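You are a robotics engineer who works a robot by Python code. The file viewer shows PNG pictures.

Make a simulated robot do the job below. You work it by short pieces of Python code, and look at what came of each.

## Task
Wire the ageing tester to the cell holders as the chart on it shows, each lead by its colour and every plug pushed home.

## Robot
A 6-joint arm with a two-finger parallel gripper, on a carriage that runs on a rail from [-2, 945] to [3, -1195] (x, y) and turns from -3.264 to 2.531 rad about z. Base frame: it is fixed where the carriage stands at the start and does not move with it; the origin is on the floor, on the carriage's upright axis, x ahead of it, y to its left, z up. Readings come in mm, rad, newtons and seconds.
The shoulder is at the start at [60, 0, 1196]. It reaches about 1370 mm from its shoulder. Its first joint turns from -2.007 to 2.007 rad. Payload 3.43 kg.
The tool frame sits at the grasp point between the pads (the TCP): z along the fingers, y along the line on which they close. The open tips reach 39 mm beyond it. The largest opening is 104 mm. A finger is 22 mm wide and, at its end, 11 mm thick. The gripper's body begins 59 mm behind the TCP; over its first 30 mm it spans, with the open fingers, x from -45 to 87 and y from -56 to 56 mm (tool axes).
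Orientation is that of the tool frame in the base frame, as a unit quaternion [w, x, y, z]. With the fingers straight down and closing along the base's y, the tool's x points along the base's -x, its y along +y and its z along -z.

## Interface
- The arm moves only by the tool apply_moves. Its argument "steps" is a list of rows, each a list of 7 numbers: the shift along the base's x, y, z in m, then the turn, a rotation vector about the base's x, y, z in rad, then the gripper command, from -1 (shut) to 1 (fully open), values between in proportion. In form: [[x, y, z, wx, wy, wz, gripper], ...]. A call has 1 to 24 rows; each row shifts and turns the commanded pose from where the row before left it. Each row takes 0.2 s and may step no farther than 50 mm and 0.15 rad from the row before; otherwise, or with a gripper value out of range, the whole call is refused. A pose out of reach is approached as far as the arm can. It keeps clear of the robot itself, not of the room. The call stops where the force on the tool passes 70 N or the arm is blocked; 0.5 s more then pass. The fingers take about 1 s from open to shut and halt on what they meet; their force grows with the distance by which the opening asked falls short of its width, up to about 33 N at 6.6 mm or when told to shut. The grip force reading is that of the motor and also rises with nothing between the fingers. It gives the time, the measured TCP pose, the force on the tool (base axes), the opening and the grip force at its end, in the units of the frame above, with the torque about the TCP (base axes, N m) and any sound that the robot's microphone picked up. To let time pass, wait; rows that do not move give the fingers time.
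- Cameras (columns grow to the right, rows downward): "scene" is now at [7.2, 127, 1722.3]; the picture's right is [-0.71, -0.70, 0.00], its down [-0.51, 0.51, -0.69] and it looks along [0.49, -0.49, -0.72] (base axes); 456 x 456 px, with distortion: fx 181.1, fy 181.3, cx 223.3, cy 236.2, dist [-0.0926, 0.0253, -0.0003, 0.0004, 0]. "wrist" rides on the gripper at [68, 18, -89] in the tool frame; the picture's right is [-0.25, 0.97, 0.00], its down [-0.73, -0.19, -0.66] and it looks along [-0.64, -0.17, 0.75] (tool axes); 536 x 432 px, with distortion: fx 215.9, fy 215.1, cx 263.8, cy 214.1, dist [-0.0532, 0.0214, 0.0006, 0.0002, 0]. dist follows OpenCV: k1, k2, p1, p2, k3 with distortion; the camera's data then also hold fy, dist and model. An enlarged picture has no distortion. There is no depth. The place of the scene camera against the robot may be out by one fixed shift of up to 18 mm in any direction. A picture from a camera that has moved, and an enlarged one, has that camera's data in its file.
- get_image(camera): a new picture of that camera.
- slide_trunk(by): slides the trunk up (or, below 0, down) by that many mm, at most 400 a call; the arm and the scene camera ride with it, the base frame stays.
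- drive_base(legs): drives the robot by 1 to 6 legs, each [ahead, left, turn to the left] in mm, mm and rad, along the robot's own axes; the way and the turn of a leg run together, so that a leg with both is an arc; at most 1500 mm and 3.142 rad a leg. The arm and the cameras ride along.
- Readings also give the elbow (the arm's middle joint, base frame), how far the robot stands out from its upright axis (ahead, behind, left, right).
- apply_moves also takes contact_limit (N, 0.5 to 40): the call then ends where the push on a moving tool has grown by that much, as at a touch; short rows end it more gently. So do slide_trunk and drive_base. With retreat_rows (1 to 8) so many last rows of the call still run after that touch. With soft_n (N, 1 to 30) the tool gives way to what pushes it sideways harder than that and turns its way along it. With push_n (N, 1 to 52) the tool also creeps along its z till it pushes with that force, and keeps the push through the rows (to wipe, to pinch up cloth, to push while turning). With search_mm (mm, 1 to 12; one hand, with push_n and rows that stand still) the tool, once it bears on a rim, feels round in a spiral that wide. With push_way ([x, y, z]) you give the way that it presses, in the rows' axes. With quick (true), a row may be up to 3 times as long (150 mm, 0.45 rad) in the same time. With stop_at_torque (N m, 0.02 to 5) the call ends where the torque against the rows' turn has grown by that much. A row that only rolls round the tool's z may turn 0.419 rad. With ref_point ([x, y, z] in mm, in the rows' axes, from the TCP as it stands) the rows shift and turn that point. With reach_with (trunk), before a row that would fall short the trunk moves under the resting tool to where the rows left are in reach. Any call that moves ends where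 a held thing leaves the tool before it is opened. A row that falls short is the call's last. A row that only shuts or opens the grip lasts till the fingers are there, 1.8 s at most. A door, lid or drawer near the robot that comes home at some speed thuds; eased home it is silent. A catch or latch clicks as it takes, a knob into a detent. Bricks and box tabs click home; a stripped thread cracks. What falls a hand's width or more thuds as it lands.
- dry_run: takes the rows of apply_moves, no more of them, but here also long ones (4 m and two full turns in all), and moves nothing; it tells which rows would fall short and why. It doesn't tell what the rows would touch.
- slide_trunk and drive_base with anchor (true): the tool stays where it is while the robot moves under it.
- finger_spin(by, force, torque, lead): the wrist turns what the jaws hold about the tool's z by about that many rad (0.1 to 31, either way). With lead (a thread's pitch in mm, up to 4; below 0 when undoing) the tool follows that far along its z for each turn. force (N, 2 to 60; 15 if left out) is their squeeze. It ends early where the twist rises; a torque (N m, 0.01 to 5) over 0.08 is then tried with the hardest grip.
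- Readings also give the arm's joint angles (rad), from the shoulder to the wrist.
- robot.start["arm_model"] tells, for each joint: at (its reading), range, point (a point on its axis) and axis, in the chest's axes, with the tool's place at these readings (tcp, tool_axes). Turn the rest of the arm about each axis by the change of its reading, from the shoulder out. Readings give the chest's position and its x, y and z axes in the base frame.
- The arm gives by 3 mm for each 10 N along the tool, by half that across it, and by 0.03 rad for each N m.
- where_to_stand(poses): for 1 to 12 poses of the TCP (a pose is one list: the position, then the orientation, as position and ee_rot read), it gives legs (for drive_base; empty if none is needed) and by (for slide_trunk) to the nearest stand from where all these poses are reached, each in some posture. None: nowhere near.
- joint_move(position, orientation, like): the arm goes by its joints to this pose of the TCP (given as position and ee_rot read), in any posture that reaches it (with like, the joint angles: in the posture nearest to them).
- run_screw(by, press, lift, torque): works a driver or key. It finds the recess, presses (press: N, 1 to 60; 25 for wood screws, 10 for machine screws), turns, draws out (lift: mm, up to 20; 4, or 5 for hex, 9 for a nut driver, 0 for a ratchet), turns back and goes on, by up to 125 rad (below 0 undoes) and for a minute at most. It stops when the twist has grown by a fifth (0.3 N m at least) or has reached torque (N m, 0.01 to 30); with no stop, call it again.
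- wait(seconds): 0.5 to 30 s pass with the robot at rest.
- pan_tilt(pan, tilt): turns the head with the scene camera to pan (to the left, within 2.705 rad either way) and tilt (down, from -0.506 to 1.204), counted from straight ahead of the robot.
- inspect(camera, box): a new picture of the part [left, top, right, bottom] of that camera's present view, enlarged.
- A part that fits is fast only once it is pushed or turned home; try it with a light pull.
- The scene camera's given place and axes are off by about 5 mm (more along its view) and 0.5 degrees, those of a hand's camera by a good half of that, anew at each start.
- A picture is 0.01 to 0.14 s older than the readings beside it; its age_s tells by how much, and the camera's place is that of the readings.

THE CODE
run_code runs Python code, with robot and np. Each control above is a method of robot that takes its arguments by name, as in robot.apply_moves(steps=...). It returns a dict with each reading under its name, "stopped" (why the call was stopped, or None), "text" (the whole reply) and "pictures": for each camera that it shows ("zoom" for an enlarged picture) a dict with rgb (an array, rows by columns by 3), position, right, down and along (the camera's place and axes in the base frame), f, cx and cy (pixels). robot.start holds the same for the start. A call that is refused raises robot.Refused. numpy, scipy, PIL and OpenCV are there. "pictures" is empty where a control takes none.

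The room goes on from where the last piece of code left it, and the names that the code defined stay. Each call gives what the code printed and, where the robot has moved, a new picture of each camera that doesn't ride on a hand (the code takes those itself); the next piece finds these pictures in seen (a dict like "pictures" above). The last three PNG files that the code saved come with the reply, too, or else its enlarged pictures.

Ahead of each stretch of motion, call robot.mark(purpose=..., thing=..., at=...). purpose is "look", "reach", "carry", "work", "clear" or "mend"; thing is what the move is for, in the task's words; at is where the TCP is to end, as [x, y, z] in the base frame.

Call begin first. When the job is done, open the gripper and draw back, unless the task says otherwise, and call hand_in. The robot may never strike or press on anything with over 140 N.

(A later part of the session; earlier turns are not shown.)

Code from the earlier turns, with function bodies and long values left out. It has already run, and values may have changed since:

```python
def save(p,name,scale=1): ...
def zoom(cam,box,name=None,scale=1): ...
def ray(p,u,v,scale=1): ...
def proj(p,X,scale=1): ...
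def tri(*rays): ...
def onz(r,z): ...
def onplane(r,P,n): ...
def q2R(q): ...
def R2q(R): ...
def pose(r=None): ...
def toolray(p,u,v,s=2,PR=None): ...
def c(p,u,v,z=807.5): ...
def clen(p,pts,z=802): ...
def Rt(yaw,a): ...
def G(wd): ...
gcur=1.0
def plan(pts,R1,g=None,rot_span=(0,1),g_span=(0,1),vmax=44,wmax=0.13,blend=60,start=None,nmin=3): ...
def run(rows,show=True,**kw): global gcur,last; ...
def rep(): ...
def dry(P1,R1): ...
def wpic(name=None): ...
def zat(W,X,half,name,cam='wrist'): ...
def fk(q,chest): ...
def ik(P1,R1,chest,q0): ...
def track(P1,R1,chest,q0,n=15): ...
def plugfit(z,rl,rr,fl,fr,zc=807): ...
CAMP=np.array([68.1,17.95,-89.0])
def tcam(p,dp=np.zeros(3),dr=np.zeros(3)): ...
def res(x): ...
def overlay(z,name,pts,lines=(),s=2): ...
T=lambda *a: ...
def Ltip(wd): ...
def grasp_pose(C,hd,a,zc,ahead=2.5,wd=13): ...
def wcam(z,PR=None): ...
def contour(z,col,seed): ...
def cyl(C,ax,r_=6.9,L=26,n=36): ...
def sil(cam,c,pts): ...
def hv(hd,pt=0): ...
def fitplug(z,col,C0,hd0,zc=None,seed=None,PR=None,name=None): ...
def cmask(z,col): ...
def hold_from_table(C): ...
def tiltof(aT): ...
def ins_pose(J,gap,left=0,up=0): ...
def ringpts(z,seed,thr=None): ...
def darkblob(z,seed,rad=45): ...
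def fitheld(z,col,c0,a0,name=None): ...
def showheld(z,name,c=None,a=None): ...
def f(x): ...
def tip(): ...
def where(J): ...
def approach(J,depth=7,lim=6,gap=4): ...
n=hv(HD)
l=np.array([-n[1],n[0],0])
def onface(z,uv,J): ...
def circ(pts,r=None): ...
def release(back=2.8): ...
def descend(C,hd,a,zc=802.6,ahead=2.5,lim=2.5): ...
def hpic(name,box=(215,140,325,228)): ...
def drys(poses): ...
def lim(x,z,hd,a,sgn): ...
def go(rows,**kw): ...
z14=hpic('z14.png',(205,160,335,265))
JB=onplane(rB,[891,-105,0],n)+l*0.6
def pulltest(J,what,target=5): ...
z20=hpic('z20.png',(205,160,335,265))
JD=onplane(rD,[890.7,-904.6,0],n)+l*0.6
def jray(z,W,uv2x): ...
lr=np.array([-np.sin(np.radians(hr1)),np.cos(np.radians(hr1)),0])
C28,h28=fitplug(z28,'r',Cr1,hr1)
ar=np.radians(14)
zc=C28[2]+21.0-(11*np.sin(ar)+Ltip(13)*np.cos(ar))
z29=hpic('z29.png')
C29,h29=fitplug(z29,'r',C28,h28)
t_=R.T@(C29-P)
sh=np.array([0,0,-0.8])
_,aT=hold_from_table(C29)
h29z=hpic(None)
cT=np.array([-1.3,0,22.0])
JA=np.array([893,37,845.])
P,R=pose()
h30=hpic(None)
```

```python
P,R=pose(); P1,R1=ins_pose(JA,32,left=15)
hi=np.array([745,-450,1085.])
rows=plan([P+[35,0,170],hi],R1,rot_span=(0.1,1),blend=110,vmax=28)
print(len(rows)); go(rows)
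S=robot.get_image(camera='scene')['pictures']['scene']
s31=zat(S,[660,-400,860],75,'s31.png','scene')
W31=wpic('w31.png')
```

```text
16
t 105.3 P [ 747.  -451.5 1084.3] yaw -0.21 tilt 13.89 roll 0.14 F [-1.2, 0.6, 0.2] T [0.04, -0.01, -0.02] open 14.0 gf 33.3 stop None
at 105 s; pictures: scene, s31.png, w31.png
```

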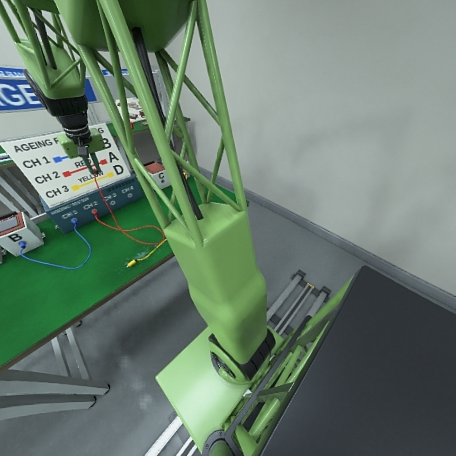

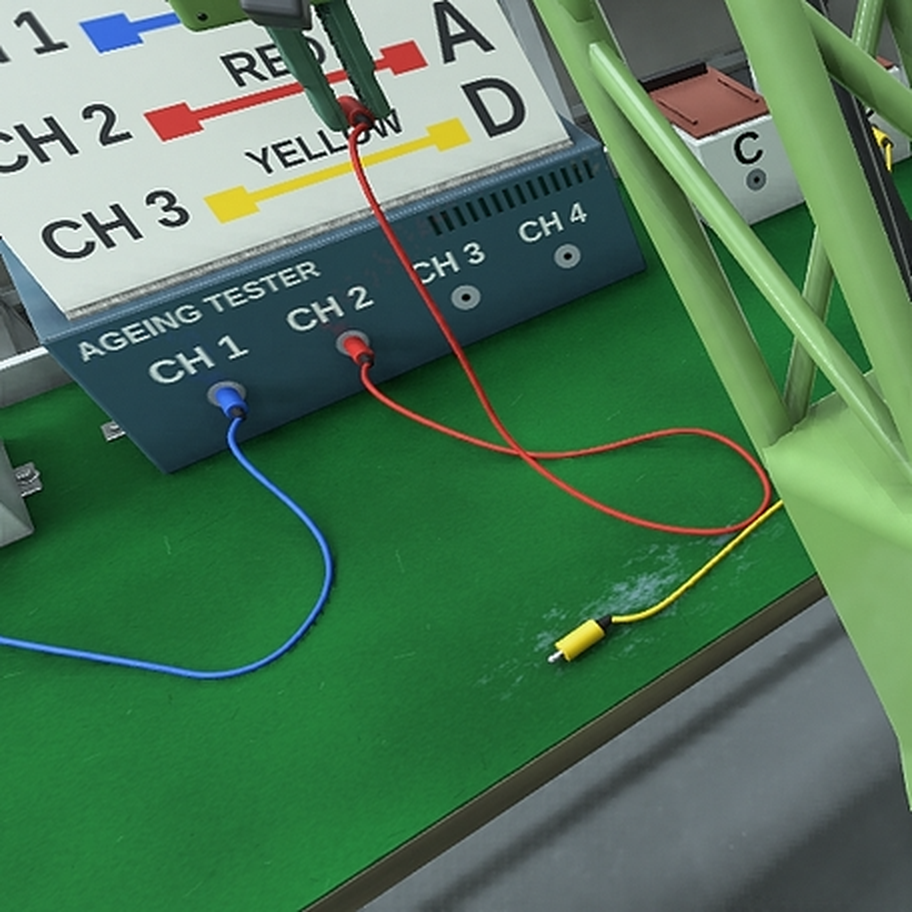

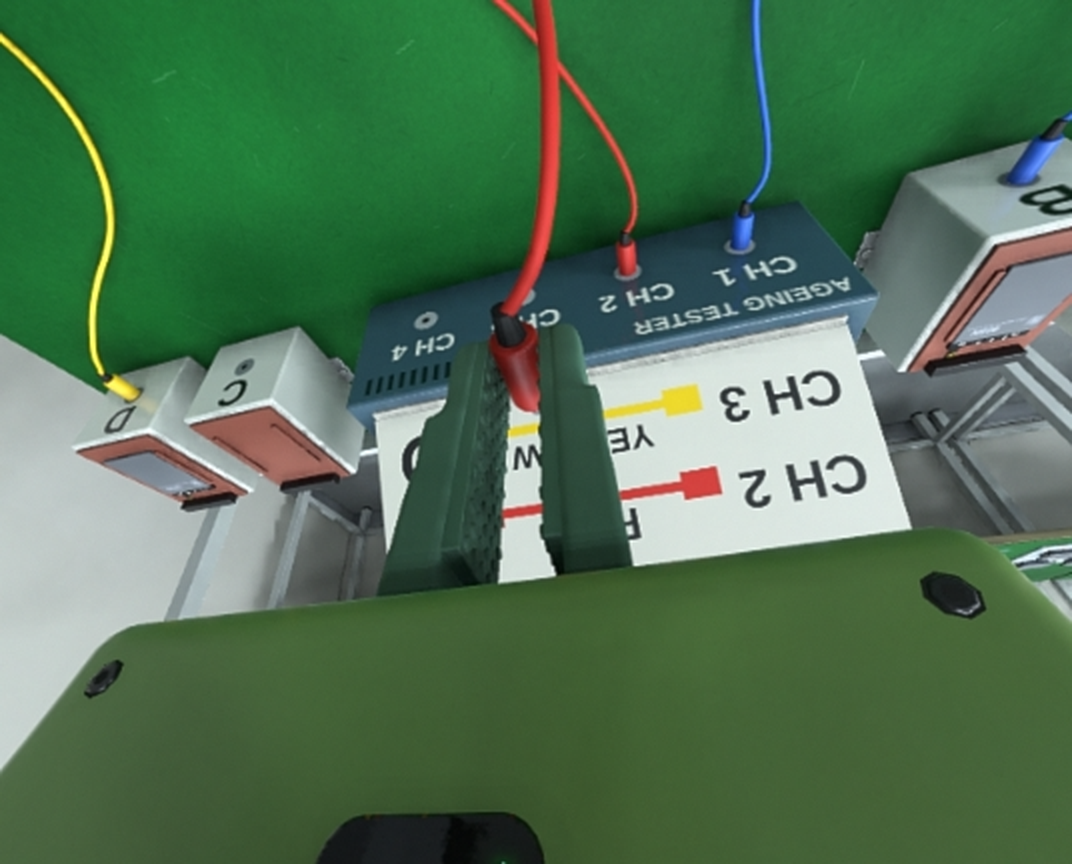

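```python
robot.mark(purpose='carry',thing='red lead, second plug to holder A',at=list(map(float,ins_pose(JA,-9)[0])))
last=robot.drive_base(legs=[[0,450,0]]); rep(); print(last['chest position'])
assert last['stopped'] is None and 12<last['opening']<15.5
P1,R1=ins_pose(JA,32,left=15)
rows=plan([P1+[-70,0,25],P1],R1,blend=70,vmax=30)
go(rows+[[0,0,0,0,0,0,-1]])
W32=wpic('w32.png'); z32=hpic('z32.png',(205,160,335,265))
```

```text
t 108.3 P [ 744.2    6.3 1083.2] yaw 0.01 tilt 13.78 roll 0.11 F [-0.5, 1.1, -0.5] T [0.03, 0.0, 0.02] open 14.0 gf 33.0 stop None
[-1.4, -20.1, 816.9]
t 110.9 P [832.8  52.6 868.7] yaw -0.44 tilt 13.78 roll 0.17 F [-0.4, -0.2, -0.1] T [-0.01, 0.02, -0.03] open 14.0 gf 33.0 stop None
at 111 s; pictures: scene, w32.png, z32.png
```

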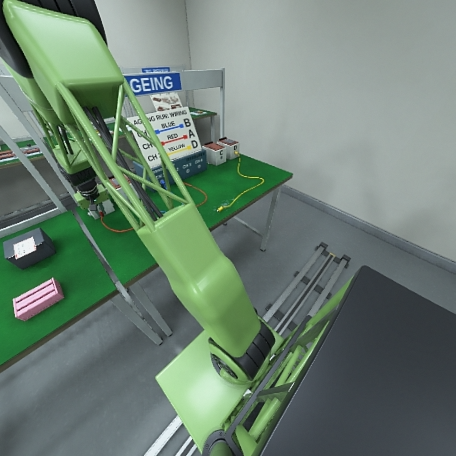

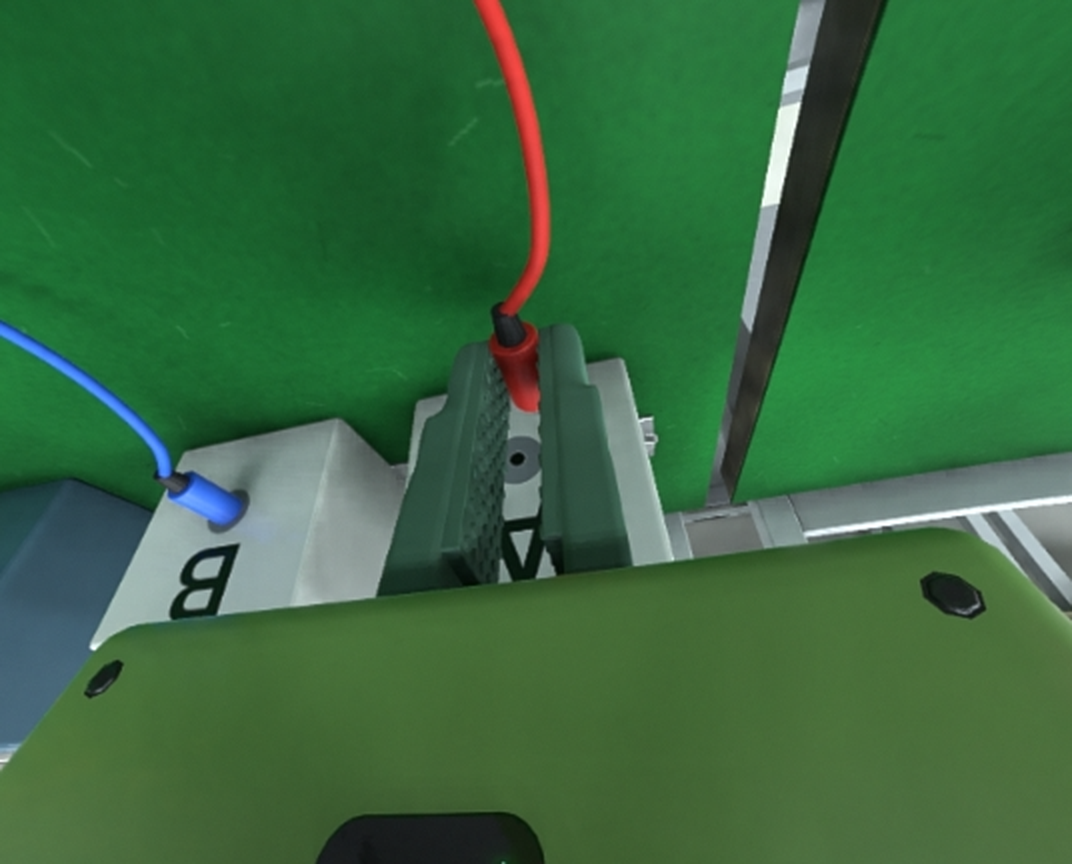

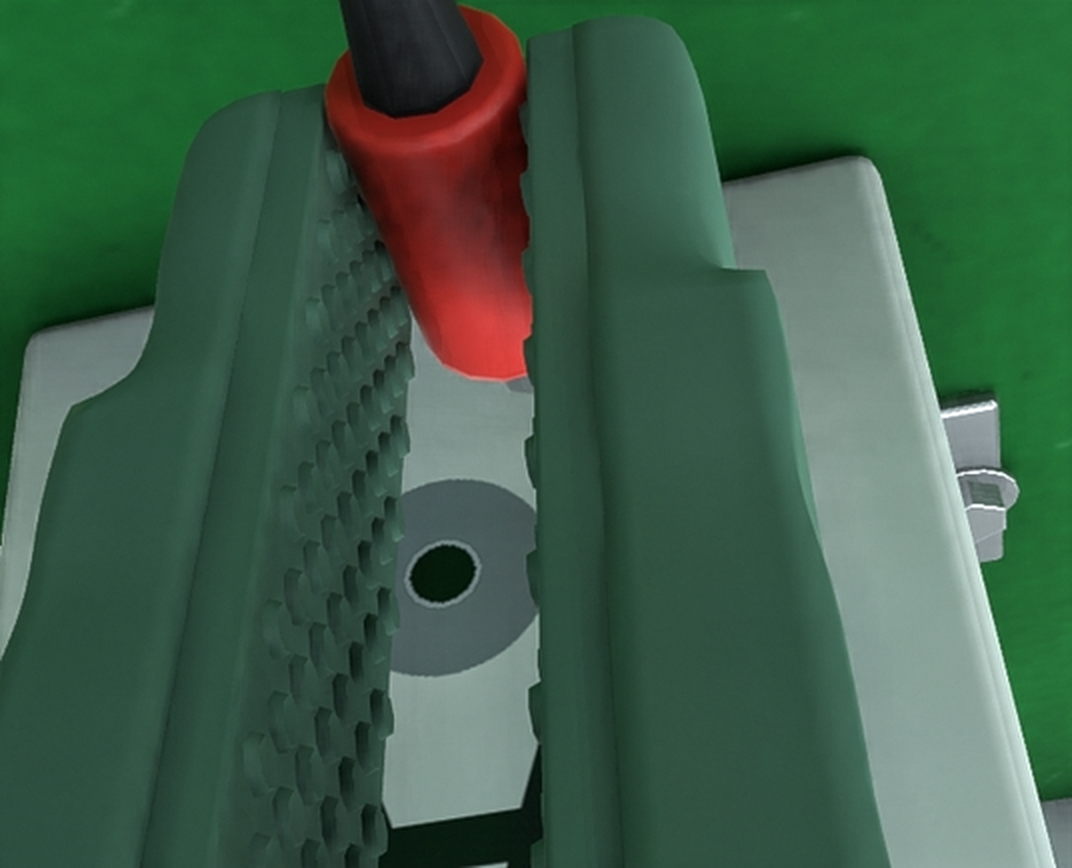

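```python
rA=ray(wcam(z32),*darkblob(z32,(443,573),55),2)
for x in (889,892,895):
    J=np.array([x,37,844.]); b=onplane(rA,J,n)
    print(x,b,'ring',circ([onface(z32,q,b) for q in ((402,495),(430,483),(462,479),(505,489),(530,505),(393,668),(430,676),(480,665),(535,617))]),'over foot',(b[2]-onplane(ray(wcam(z32),780,170,2),J,n)[2]).round(1),(b[2]-onplane(ray(wcam(z32),100,317,2),J,n)[2]).round(1),'width',(onface(z32,(930,375),b)-onface(z32,(15,440),b))[0].round(1))
print('B ref width',(onface(z14,(950,260),JB)-onface(z14,(24,350),JB))[0].round(1),'D ref',(onface(z20,(915,280),JD)-onface(z20,(46,400),JD))[0].round(1))
print('pic pose',z32['position']-pose()[1]@CAMP,pose()[0])
```

```text
889 [888.99  35.91 847.24] ring [ 0.14  0.1  10.95] over foot 42.6 43.0 width 97.6
892 [891.98  35.16 845.34] ring [ 0.14  0.1  11.18] over foot 43.5 43.9 width 99.7
895 [894.98  34.41 843.43] ring [ 0.15  0.11 11.41] over foot 44.4 44.8 width 101.7
B ref width 99.6 D ref 98.9
pic pose [833.1   52.68 867.43] [832.8  52.6 868.7]
at 111 s; pictures: none, as the robot has not moved
```

```python
JA=onplane(rA,[891.6,35.2,0],n)+l*0.6; print(JA)
robot.mark(purpose='work',thing='red plug into holder A',at=list(map(float,ins_pose(JA,-9)[0])))
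approach(JA,depth=12.8,lim=16)
z33=hpic('z33.png',(205,145,335,250))
```

```text
[891.61  35.86 845.58]
t 115.7 P [870.9  37.4 865.2] yaw -0.33 tilt 13.89 roll 0.16 F [-2.3, 1.5, 3.7] T [0.09, 0.02, 0.09] open 14.0 gf 32.3 stop stopped in row 21: the force on the tool changed by as much as was asked; the commanded pose now lies on the row's line, as far along as the tool got
    ['heard: snap', "stopped in row 21: the force on the tool changed by as much as was asked; the commanded pose now lies on the row's line, as far along as the tool got"]
pin depth 7.8 left 1.5 up -1.4
at 116 s; pictures: scene, z33.png
```

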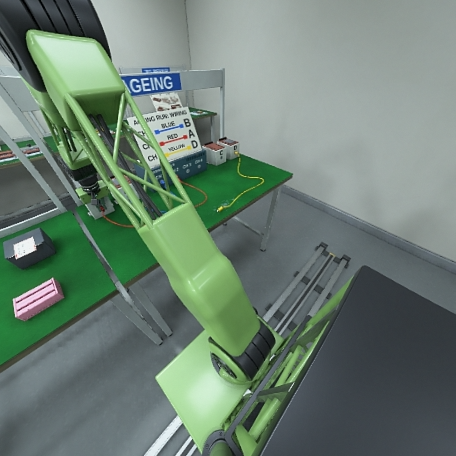

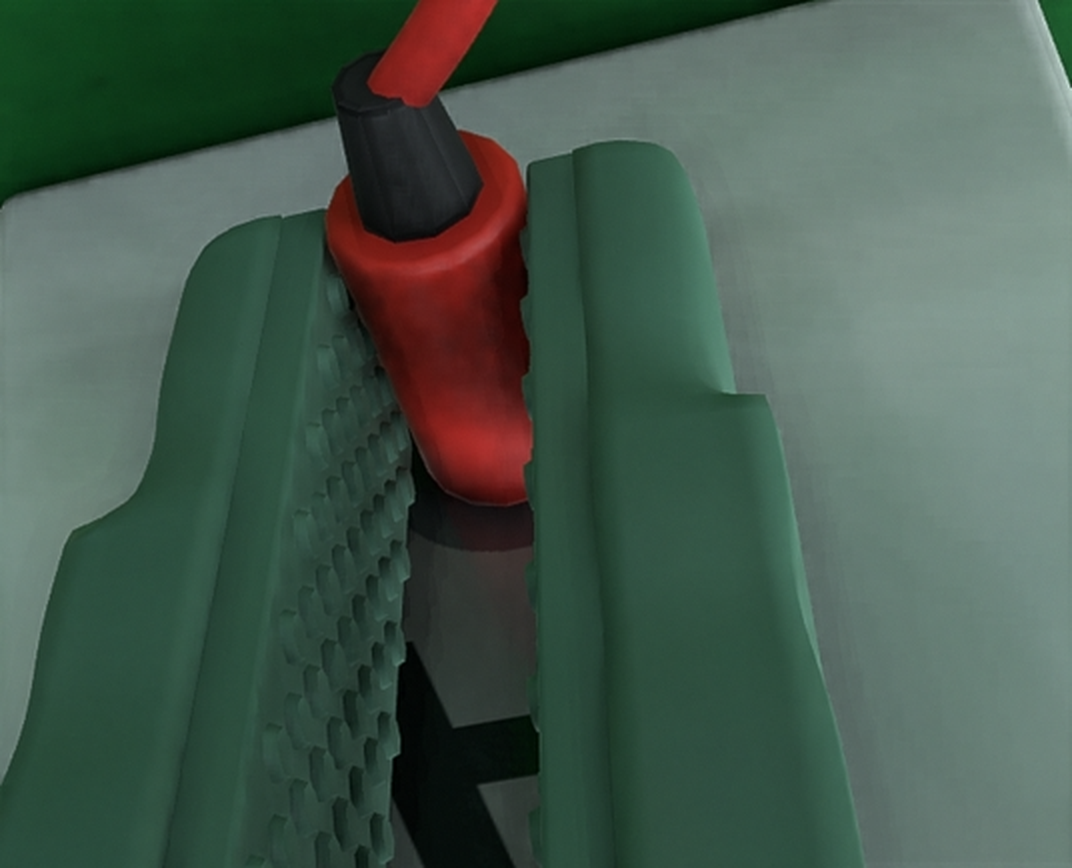

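```python
d0=where(JA); d1=pulltest(JA,'red plug in holder A')
S=robot.get_image(camera='scene')['pictures']['scene']
s33=zat(S,[640,-430,820],45,'s33.png','scene')
```

```text
pin depth 7.8 left 1.5 up -1.4
t 116.8 P [870.8  37.3 865.1] yaw -0.31 tilt 14.02 roll 0.27 F [6.4, 5.4, 1.4] T [0.1, -0.11, 0.08] open 14.0 gf 33.6 stop None
    ['mean force: [4.69, 5.33, 1.11]']
pin depth 7.8 left 1.5 up -1.4
at 117 s; pictures: scene, s33.png
```

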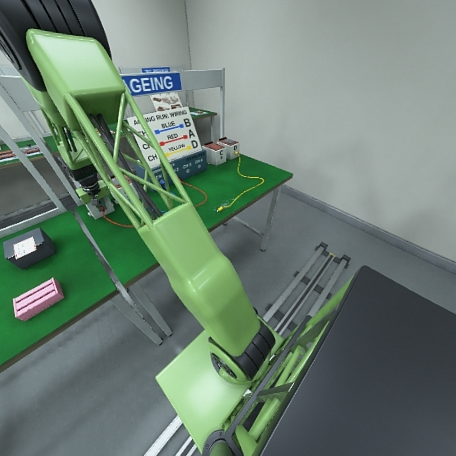

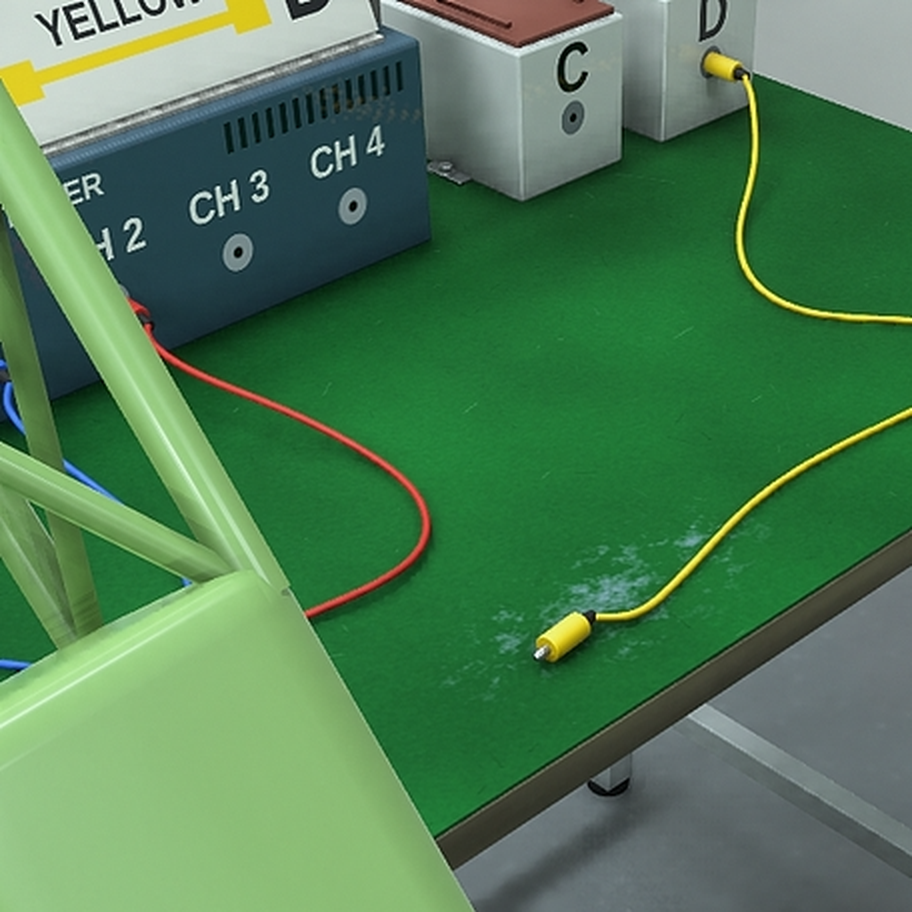

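```python
print(onz(ray(s33,563,637,2),807))
robot.mark(purpose='clear',thing='red plug seated, let go',at=list(map(float,pose()[0]+[-20,0,45])))
run([[*map(float,(n*2.0+l*1.0)/1000),0,0,0,-1],[0,0,0,0,0,0,G(23)]])
Cy1=np.array([516,-386.5,807.]); hy1=96
Pg,Rg=grasp_pose(Cy1,hy1,23,803.3)
by=last['chest position'][1]; dy=-470-by; print(by,dy)
P,R=pose()
robot.mark(purpose='reach',thing='yellow lead, second plug',at=list(map(float,Pg)))
tgt=Pg+[0,-dy,60]
rows=plan([P+[-26,0,48],tgt+[130,-5,28],tgt],Rg,rot_span=(0.15,0.95),blend=50,vmax=38)
go(rows)
last=robot.drive_base(legs=[[0,float(dy),0]]); rep(); print(last['chest position'])
W34=wpic('w34.png'); z34=zat(W34,Cy1,70,'z34.png')
```

```text
[ 510.87 -377.08  807.  ]
t 117.6 P [870.8  37.  865. ] yaw -0.31 tilt 14.02 roll 0.27 F [1.0, 0.2, 0.6] T [-0.03, 0.0, 0.0] open 22.6 gf 0.1 stop None
-17.4 -452.6
t 121.4 P [516.5  59.2 885.4] yaw 95.95 tilt 23.03 roll -0.05 F [-0.4, 0.6, -0.8] T [0.0, -0.01, 0.03] open 22.6 gf 0.1 stop None
t 124.2 P [ 516.6 -389.6  885.1] yaw 96.29 tilt 23.04 roll 0.04 F [0.0, 0.4, -0.4] T [0.01, 0.0, -0.03] open 22.6 gf 0.0 stop None
[1.3, -470.9, 817.5]
at 124 s; pictures: scene, w34.png, z34.png
```

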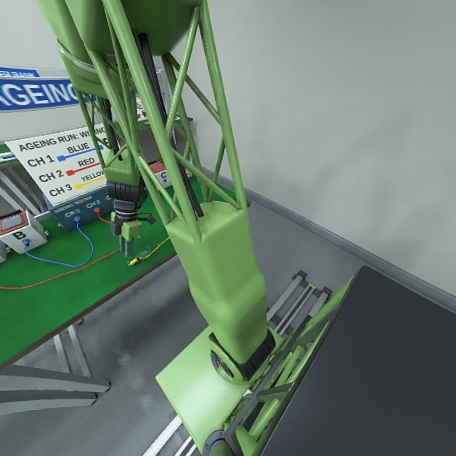

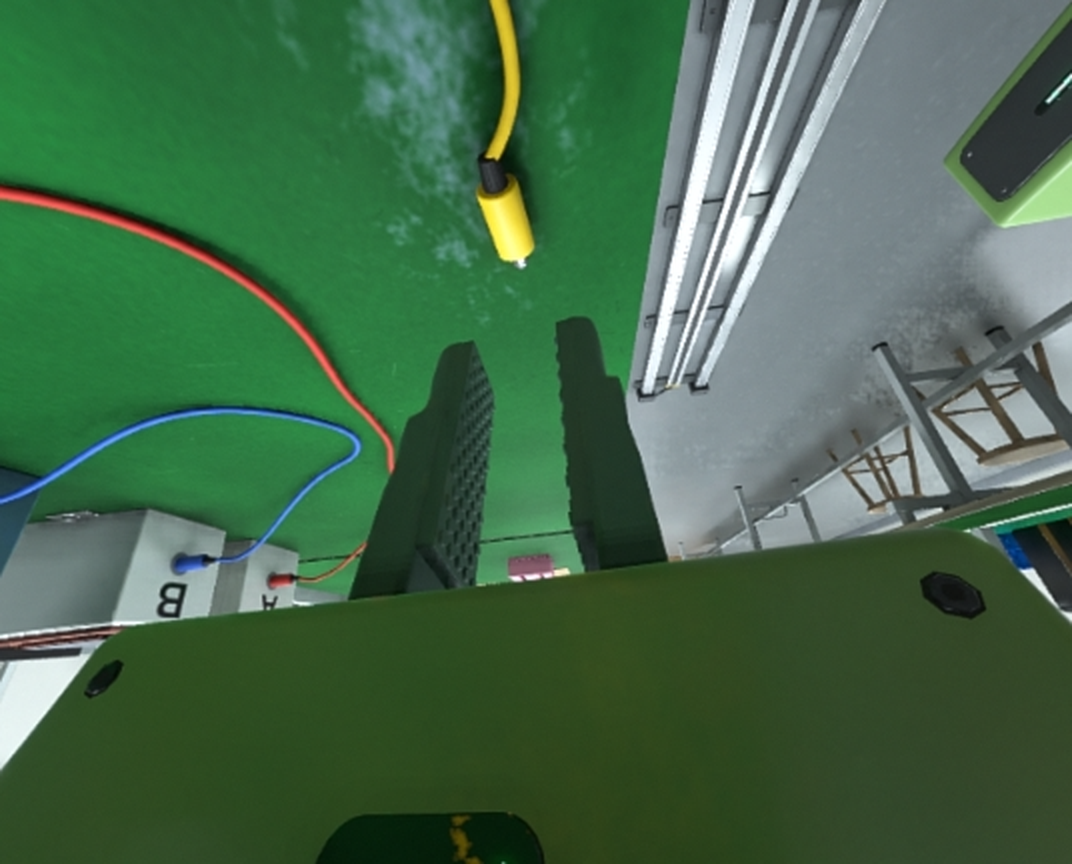

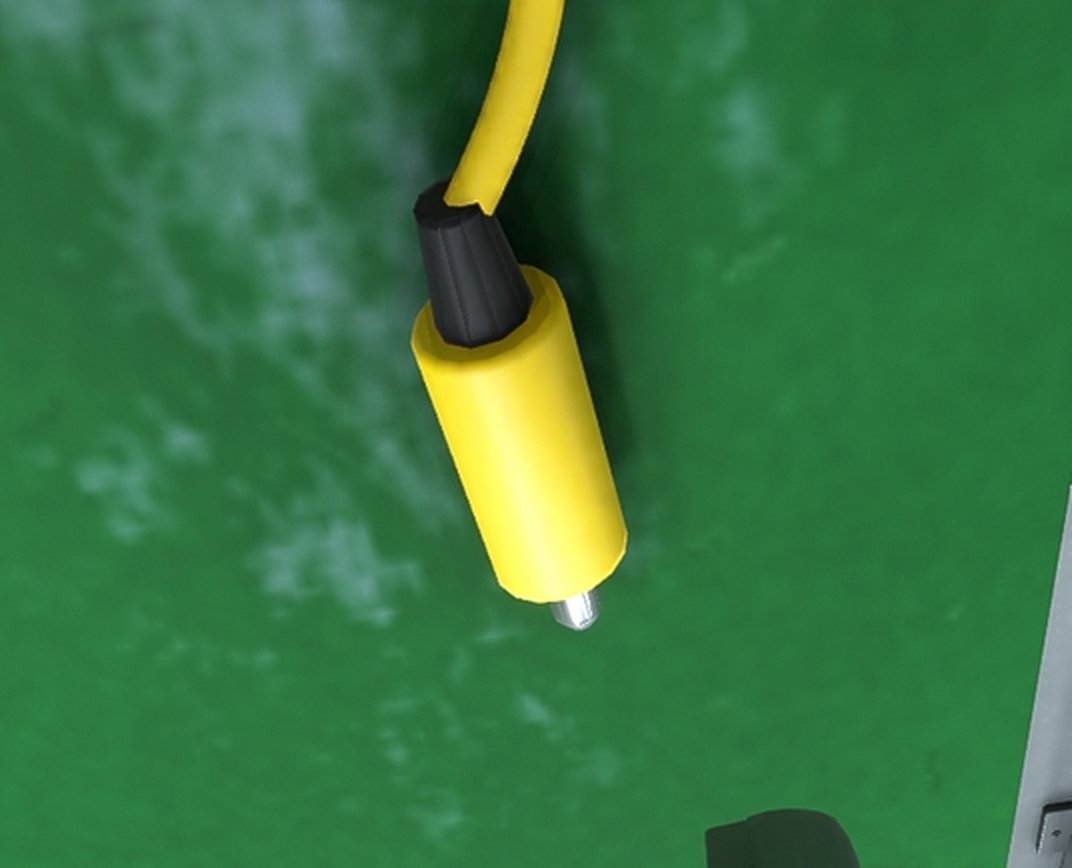

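```python
fitplug(z34,'y',Cy1,hy1,seed=(520,470)); Cy1,hy1=fitplug(z34,'y',Cy1,hy1,zc=807,seed=(520,470))
Pg,Rg=grasp_pose(Cy1,hy1,23,803.3)
robot.mark(purpose='reach',thing='yellow lead, second plug',at=list(map(float,Pg)))
go(plan([Pg+[0,0,20]],Rg,vmax=22)+[[0,0,0,0,0,0,gcur]])
z35=hpic('z35.png',(215,115,325,203))
C35,h35=fitplug(z35,'y',Cy1,hy1); P,R=pose(); print(R.T@(C35-P))
assert np.linalg.norm(C35-Cy1)<5
descend(C35,h35,23,zc=C35[2]-3.9,ahead=1.6)
z36=hpic('z36.png'); C36,h36=fitplug(z36,'y',C35,h35); P,R=pose(); t_=R.T@(C36-P); print('in tool',t_,'fwd',(C36-P)@hv(h36),'up',(C36-P)[2])
```

```text
plug [ 515.47 -386.77  806.18   96.03] med res 0.85 n 235
plug [ 515.44 -387.5   807.     96.01] med res 0.52 n 235
t 125.5 P [ 516.2 -395.6  847.1] yaw 96.41 tilt 23.06 roll 0.18 F [-0.3, -0.3, -0.2] T [-0.02, 0.02, -0.01] open 22.6 gf 0.0 stop None
plug [ 515.59 -386.3   806.4    96.1 ] med res 1.52 n 295
[ 7.37 -0.56 41.09]
aim [ 516.58 -395.58  825.78]
t 127.8 P [ 517.4 -396.7  827.5] yaw 95.79 tilt 23.03 roll -0.02 F [0.5, 1.0, 0.4] T [0.01, 0.0, 0.0] open 22.6 gf 0.0 stop stopped in row 8: the force on the tool changed by as much as was asked; the commanded pose now lies on the row's line, as far along as the tool got
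    ["stopped in row 8: the force on the tool changed by as much as was asked; the commanded pose now lies on the row's line, as far along as the tool got"]
plug [ 516.77 -387.67  808.15   96.24] med res 0.93 n 245
in tool [-0.75 -0.27 21.35] fwd 9.044261766944457 up -19.35288654318947
at 128 s; pictures: scene, z35.png, z36.png
```

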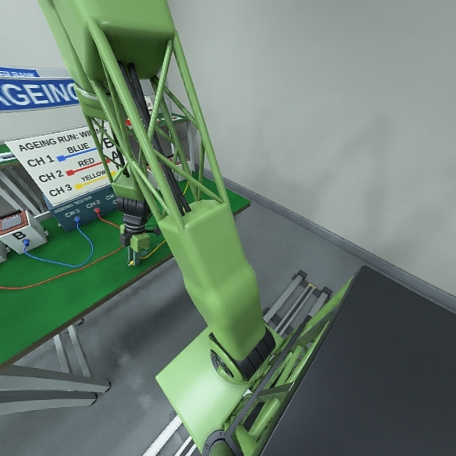

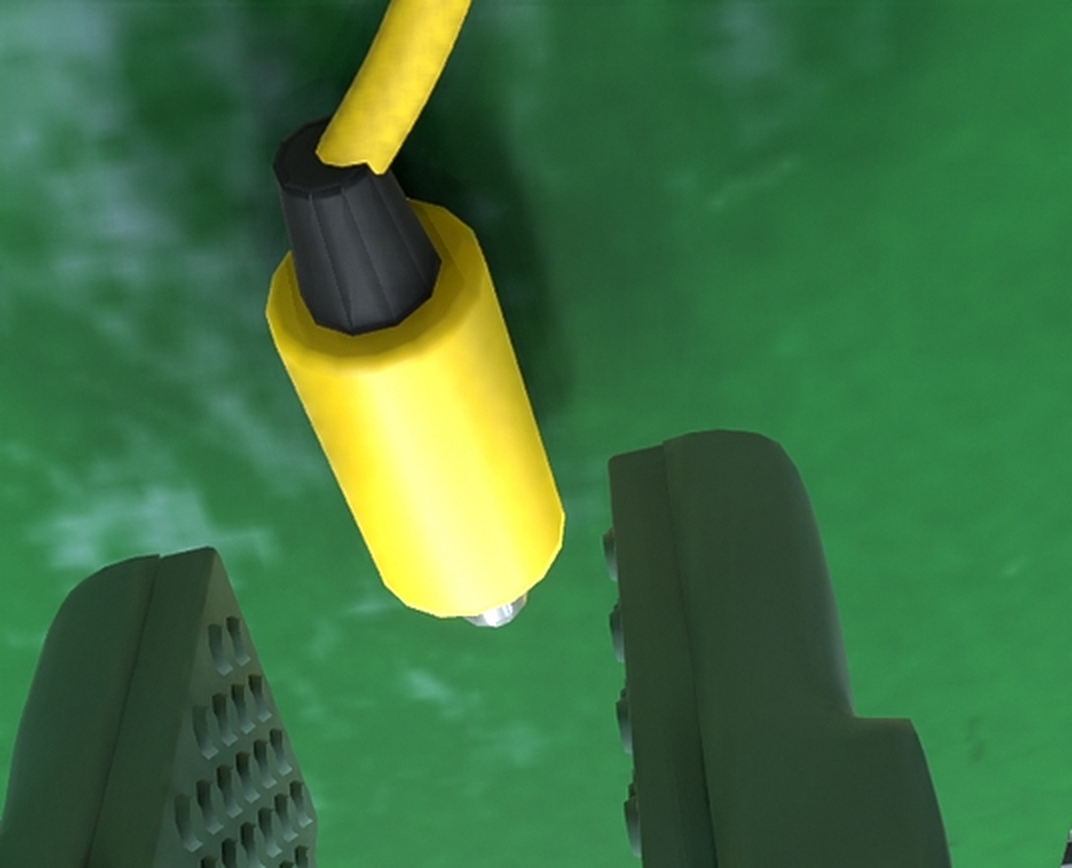

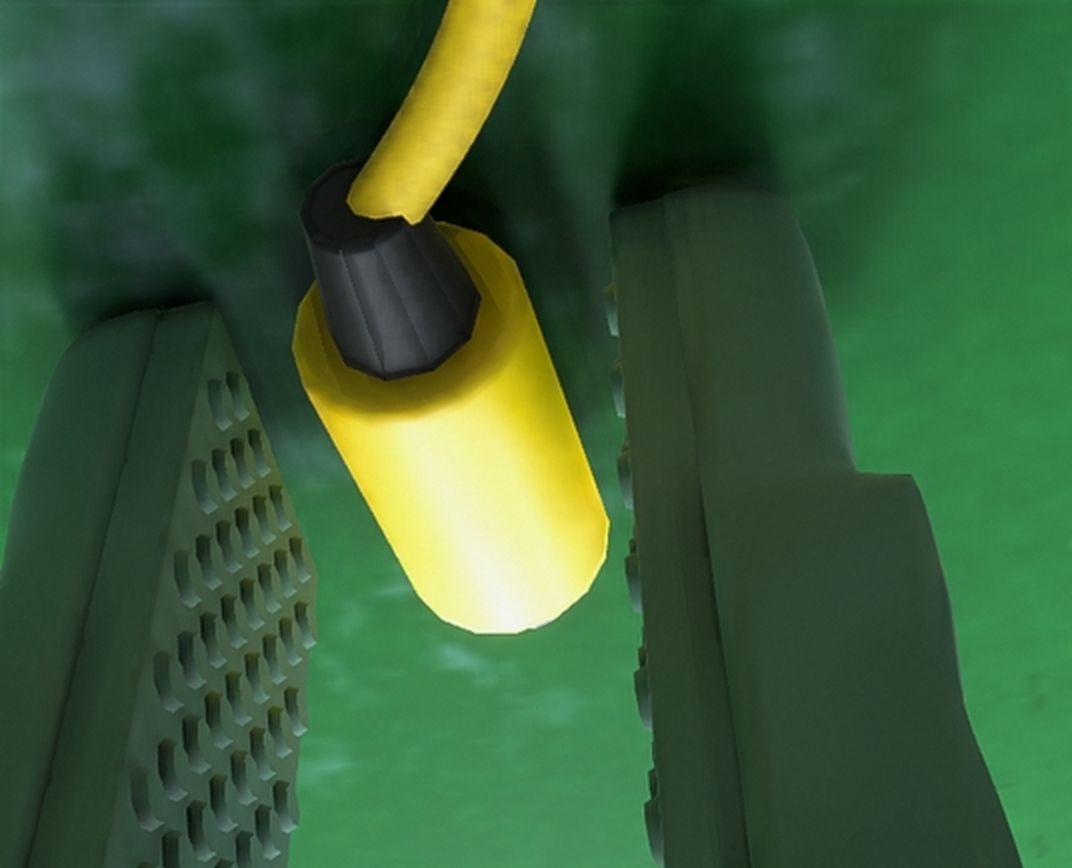

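```python
run([[0,0,0,0,0,0,-1]])
assert 12<last['opening']<15.5
_,aT=hold_from_table(C36); cT=np.array([-1.1,0,21.7])
h36z=hpic(None); showheld(h36z,'h36o.png')
J3=np.array([889.7,-479.3,844.5])
P,R=pose(); P1,R1=ins_pose(J3,32,left=15)
robot.mark(purpose='carry',thing='yellow lead, second plug to CH 3',at=list(map(float,ins_pose(J3,-9)[0])))
rows=plan([P+[10,0,70],P1+[-130,0,30],P1],R1,rot_span=(0.12,0.85),blend=70,vmax=30)
print(len(rows)); go(rows+[[0,0,0,0,0,0,-1]])
W37=wpic('w37.png'); z37=hpic('z37.png',(205,160,335,265))
```

```text
t 128.5 P [ 517.5 -396.7  827.4] yaw 95.79 tilt 23.03 roll -0.02 F [0.9, 0.4, -0.1] T [0.0, -0.01, 0.01] open 13.9 gf 33.3 stop None
    ['mean force: [-0.05, -0.06, 0.38]']
19
t 133.0 P [ 826.9 -463.3  863.9] yaw -0.38 tilt 22.73 roll -0.16 F [0.5, 0.5, -0.3] T [-0.03, 0.0, 0.01] open 13.9 gf 33.3 stop None
at 133 s; pictures: scene, h36o.png, w37.png, z37.png
```

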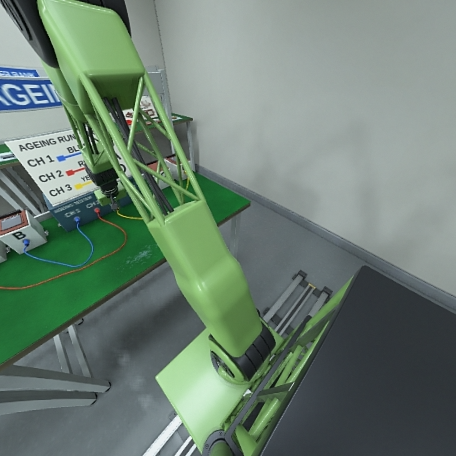

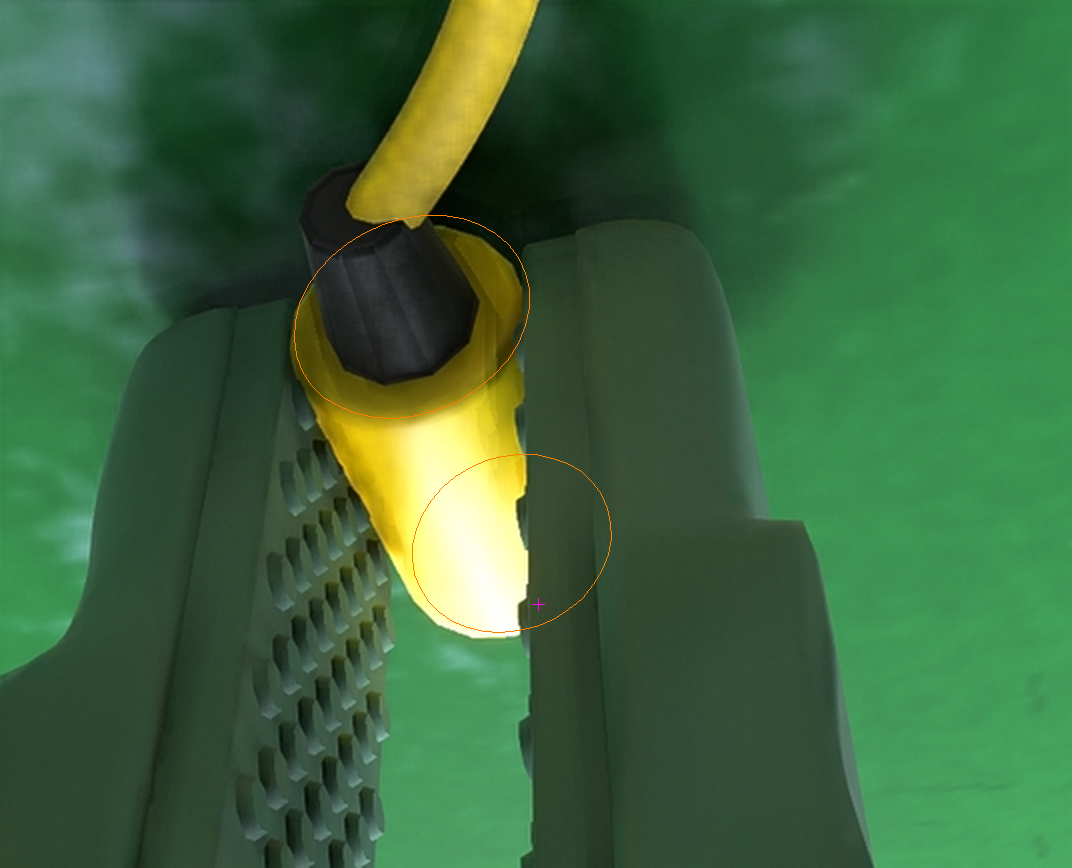

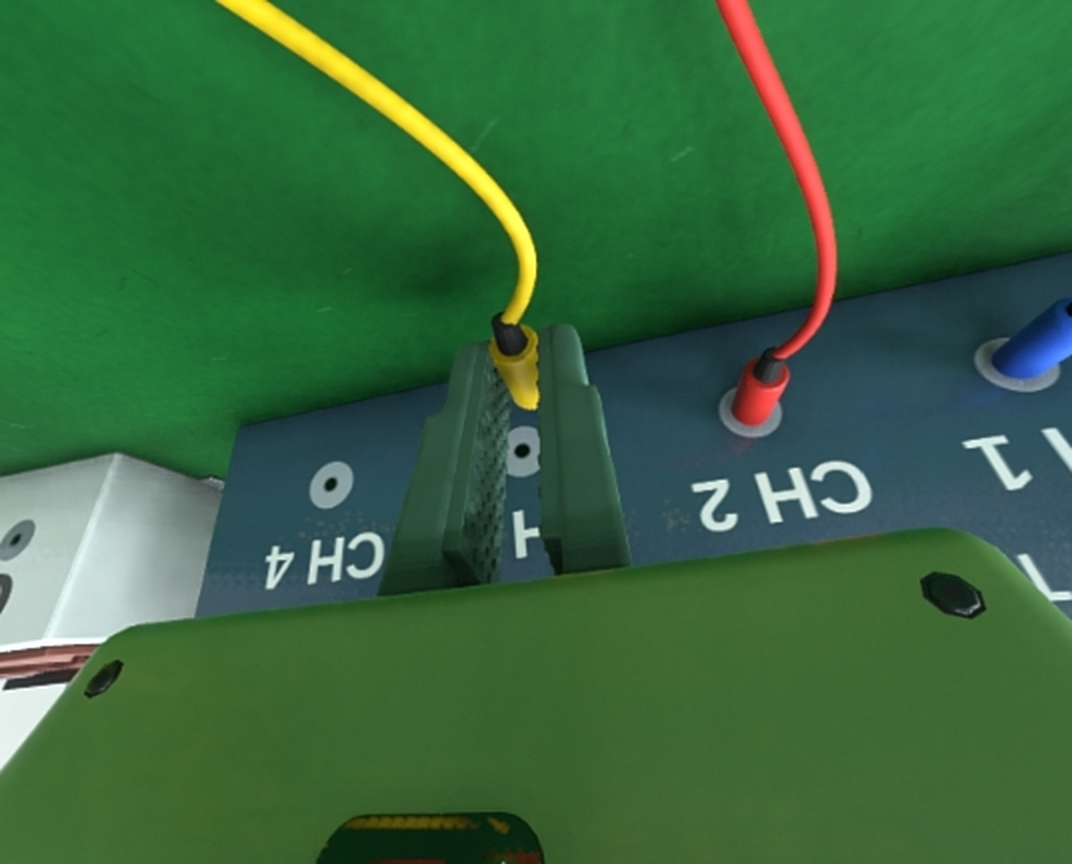

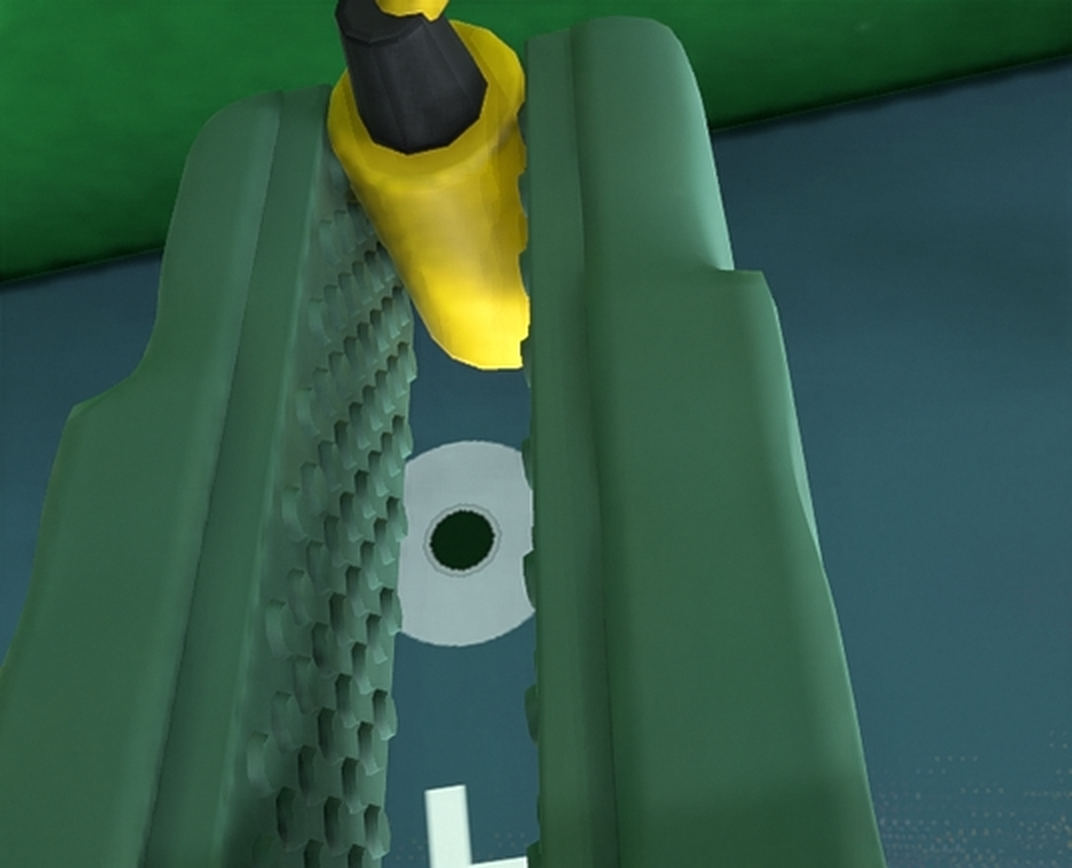

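```python
j37=zoom('wrist',[110,200,220,288],None); j37['PR']=pose()
r3_=ray(wcam(z37),*darkblob(z37,(462,540),55),2); r4_=jray(j37,W37,(331,484))
for x in (887,890,893):
    J=np.array([x,-479,844.]); b=onplane(r3_,J,n); a=onplane(r4_,J,n)
    print(x,b,a,'sp',np.linalg.norm(a-b).round(1),'ring',circ([onface(z37,q,b) for q in ((408,459),(440,444),(475,440),(520,451),(402,633),(430,644),(460,646),(530,613))]),'over foot',(b[2]-onplane(ray(wcam(z37),900,94,2),J,n)[2]).round(1),(b[2]-onplane(ray(wcam(z37),100,266,2),J,n)[2]).round(1))
print('pic pose',z37['position']-pose()[1]@CAMP,pose()[0])
```

```text
887 [ 887.01 -478.06  847.85] [ 886.24 -566.    847.01] sp 88.0 ring [-0.22 -0.03 10.96] over foot 41.1 41.6
890 [ 890.   -478.71  846.49] [ 889.22 -568.34  845.64] sp 89.6 ring [-0.22 -0.03 11.17] over foot 41.9 42.4
893 [ 893.   -479.37  845.14] [ 892.2  -570.68  844.27] sp 91.3 ring [-0.23 -0.03 11.38] over foot 42.7 43.2
pic pose [ 826.88 -464.15  861.58] [ 826.9 -463.3  863.9]
at 133 s; pictures: 397_zoom.png
```

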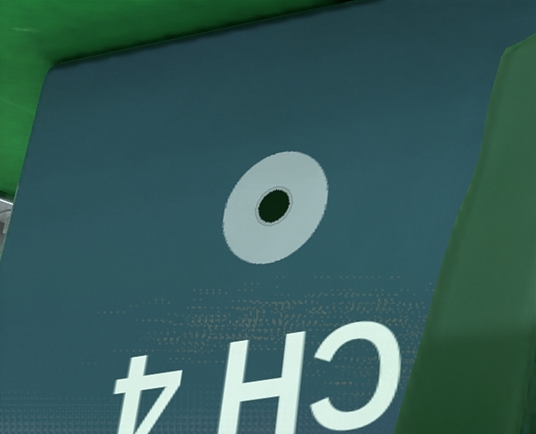

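```python
cT=np.array([-1.4,0,21.4])
J3=onplane(r3_,[890.4,-478.8,0],n)+l*0.6; print(J3)
robot.mark(purpose='work',thing='yellow plug into CH 3',at=list(map(float,ins_pose(J3,-9)[0])))
approach(J3,depth=12.5,lim=16)
z38=hpic('z38.png',(205,145,335,250))
```

```text
[ 890.41 -478.2   846.31]
t 137.4 P [ 868.8 -478.   866.2] yaw -0.36 tilt 22.37 roll -0.05 F [-10.8, 0.2, -2.4] T [-0.02, 0.22, 0.03] open 13.9 gf 33.0 stop None
    ['heard: snap']
pin depth 9.8 left 0.1 up 0.4
at 137 s; pictures: scene, z38.png
```

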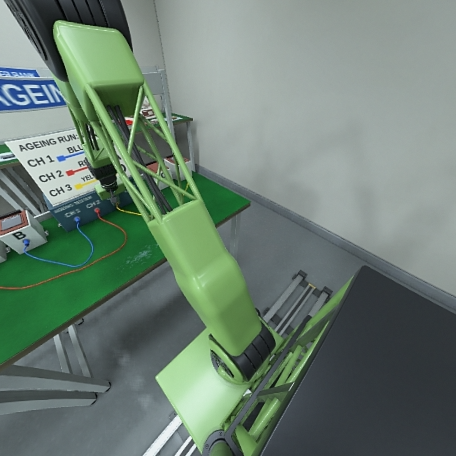

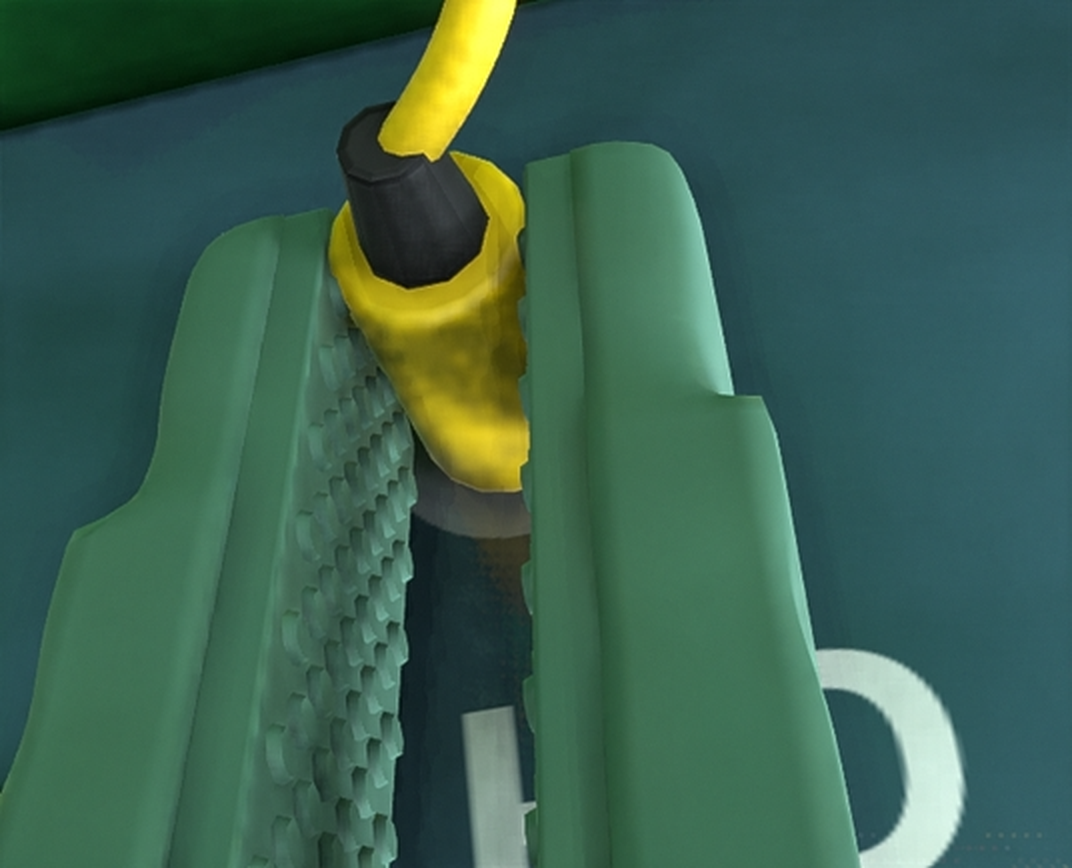

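```python
d0=where(J3); d1=pulltest(J3,'yellow plug in CH 3',target=4)
assert last['contact_force'][0]>2 and d1>d0-1.2
release(2.2)
P,R=pose(); end=np.array([600,-440,1110.])
robot.mark(purpose='clear',thing='hand clear of the wired tester',at=list(map(float,end)))
go(plan([P+[-28,0,55],end],Rt(0,10),g=1.0,rot_span=(0.25,1),g_span=(0.25,0.8),blend=50,vmax=38))
W39=wpic('w39.png')
S=robot.get_image(camera='scene')['pictures']['scene']
```

```text
pin depth 9.8 left 0.1 up 0.4
t 138.5 P [ 868.5 -478.   865.8] yaw -0.25 tilt 23.07 roll -0.07 F [5.6, 0.0, 0.7] T [-0.02, -0.09, 0.0] open 13.9 gf 33.1 stop None
    ['mean force: [4.93, -0.04, 0.2]']
pin depth 9.8 left 0.1 up 0.4
t 139.2 P [ 867.5 -477.9  866.4] yaw -0.49 tilt 23.07 roll -0.13 F [-0.2, -0.2, 0.9] T [-0.01, -0.01, 0.01] open 23.1 gf 0.0 stop None
t 142.1 P [ 601.8 -440.3 1109.5] yaw 0.10 tilt 9.98 roll -0.12 F [1.0, -0.4, -0.2] T [0.0, -0.01, -0.01] open 103.7 gf 0.1 stop None
at 142 s; pictures: scene, w39.png
```

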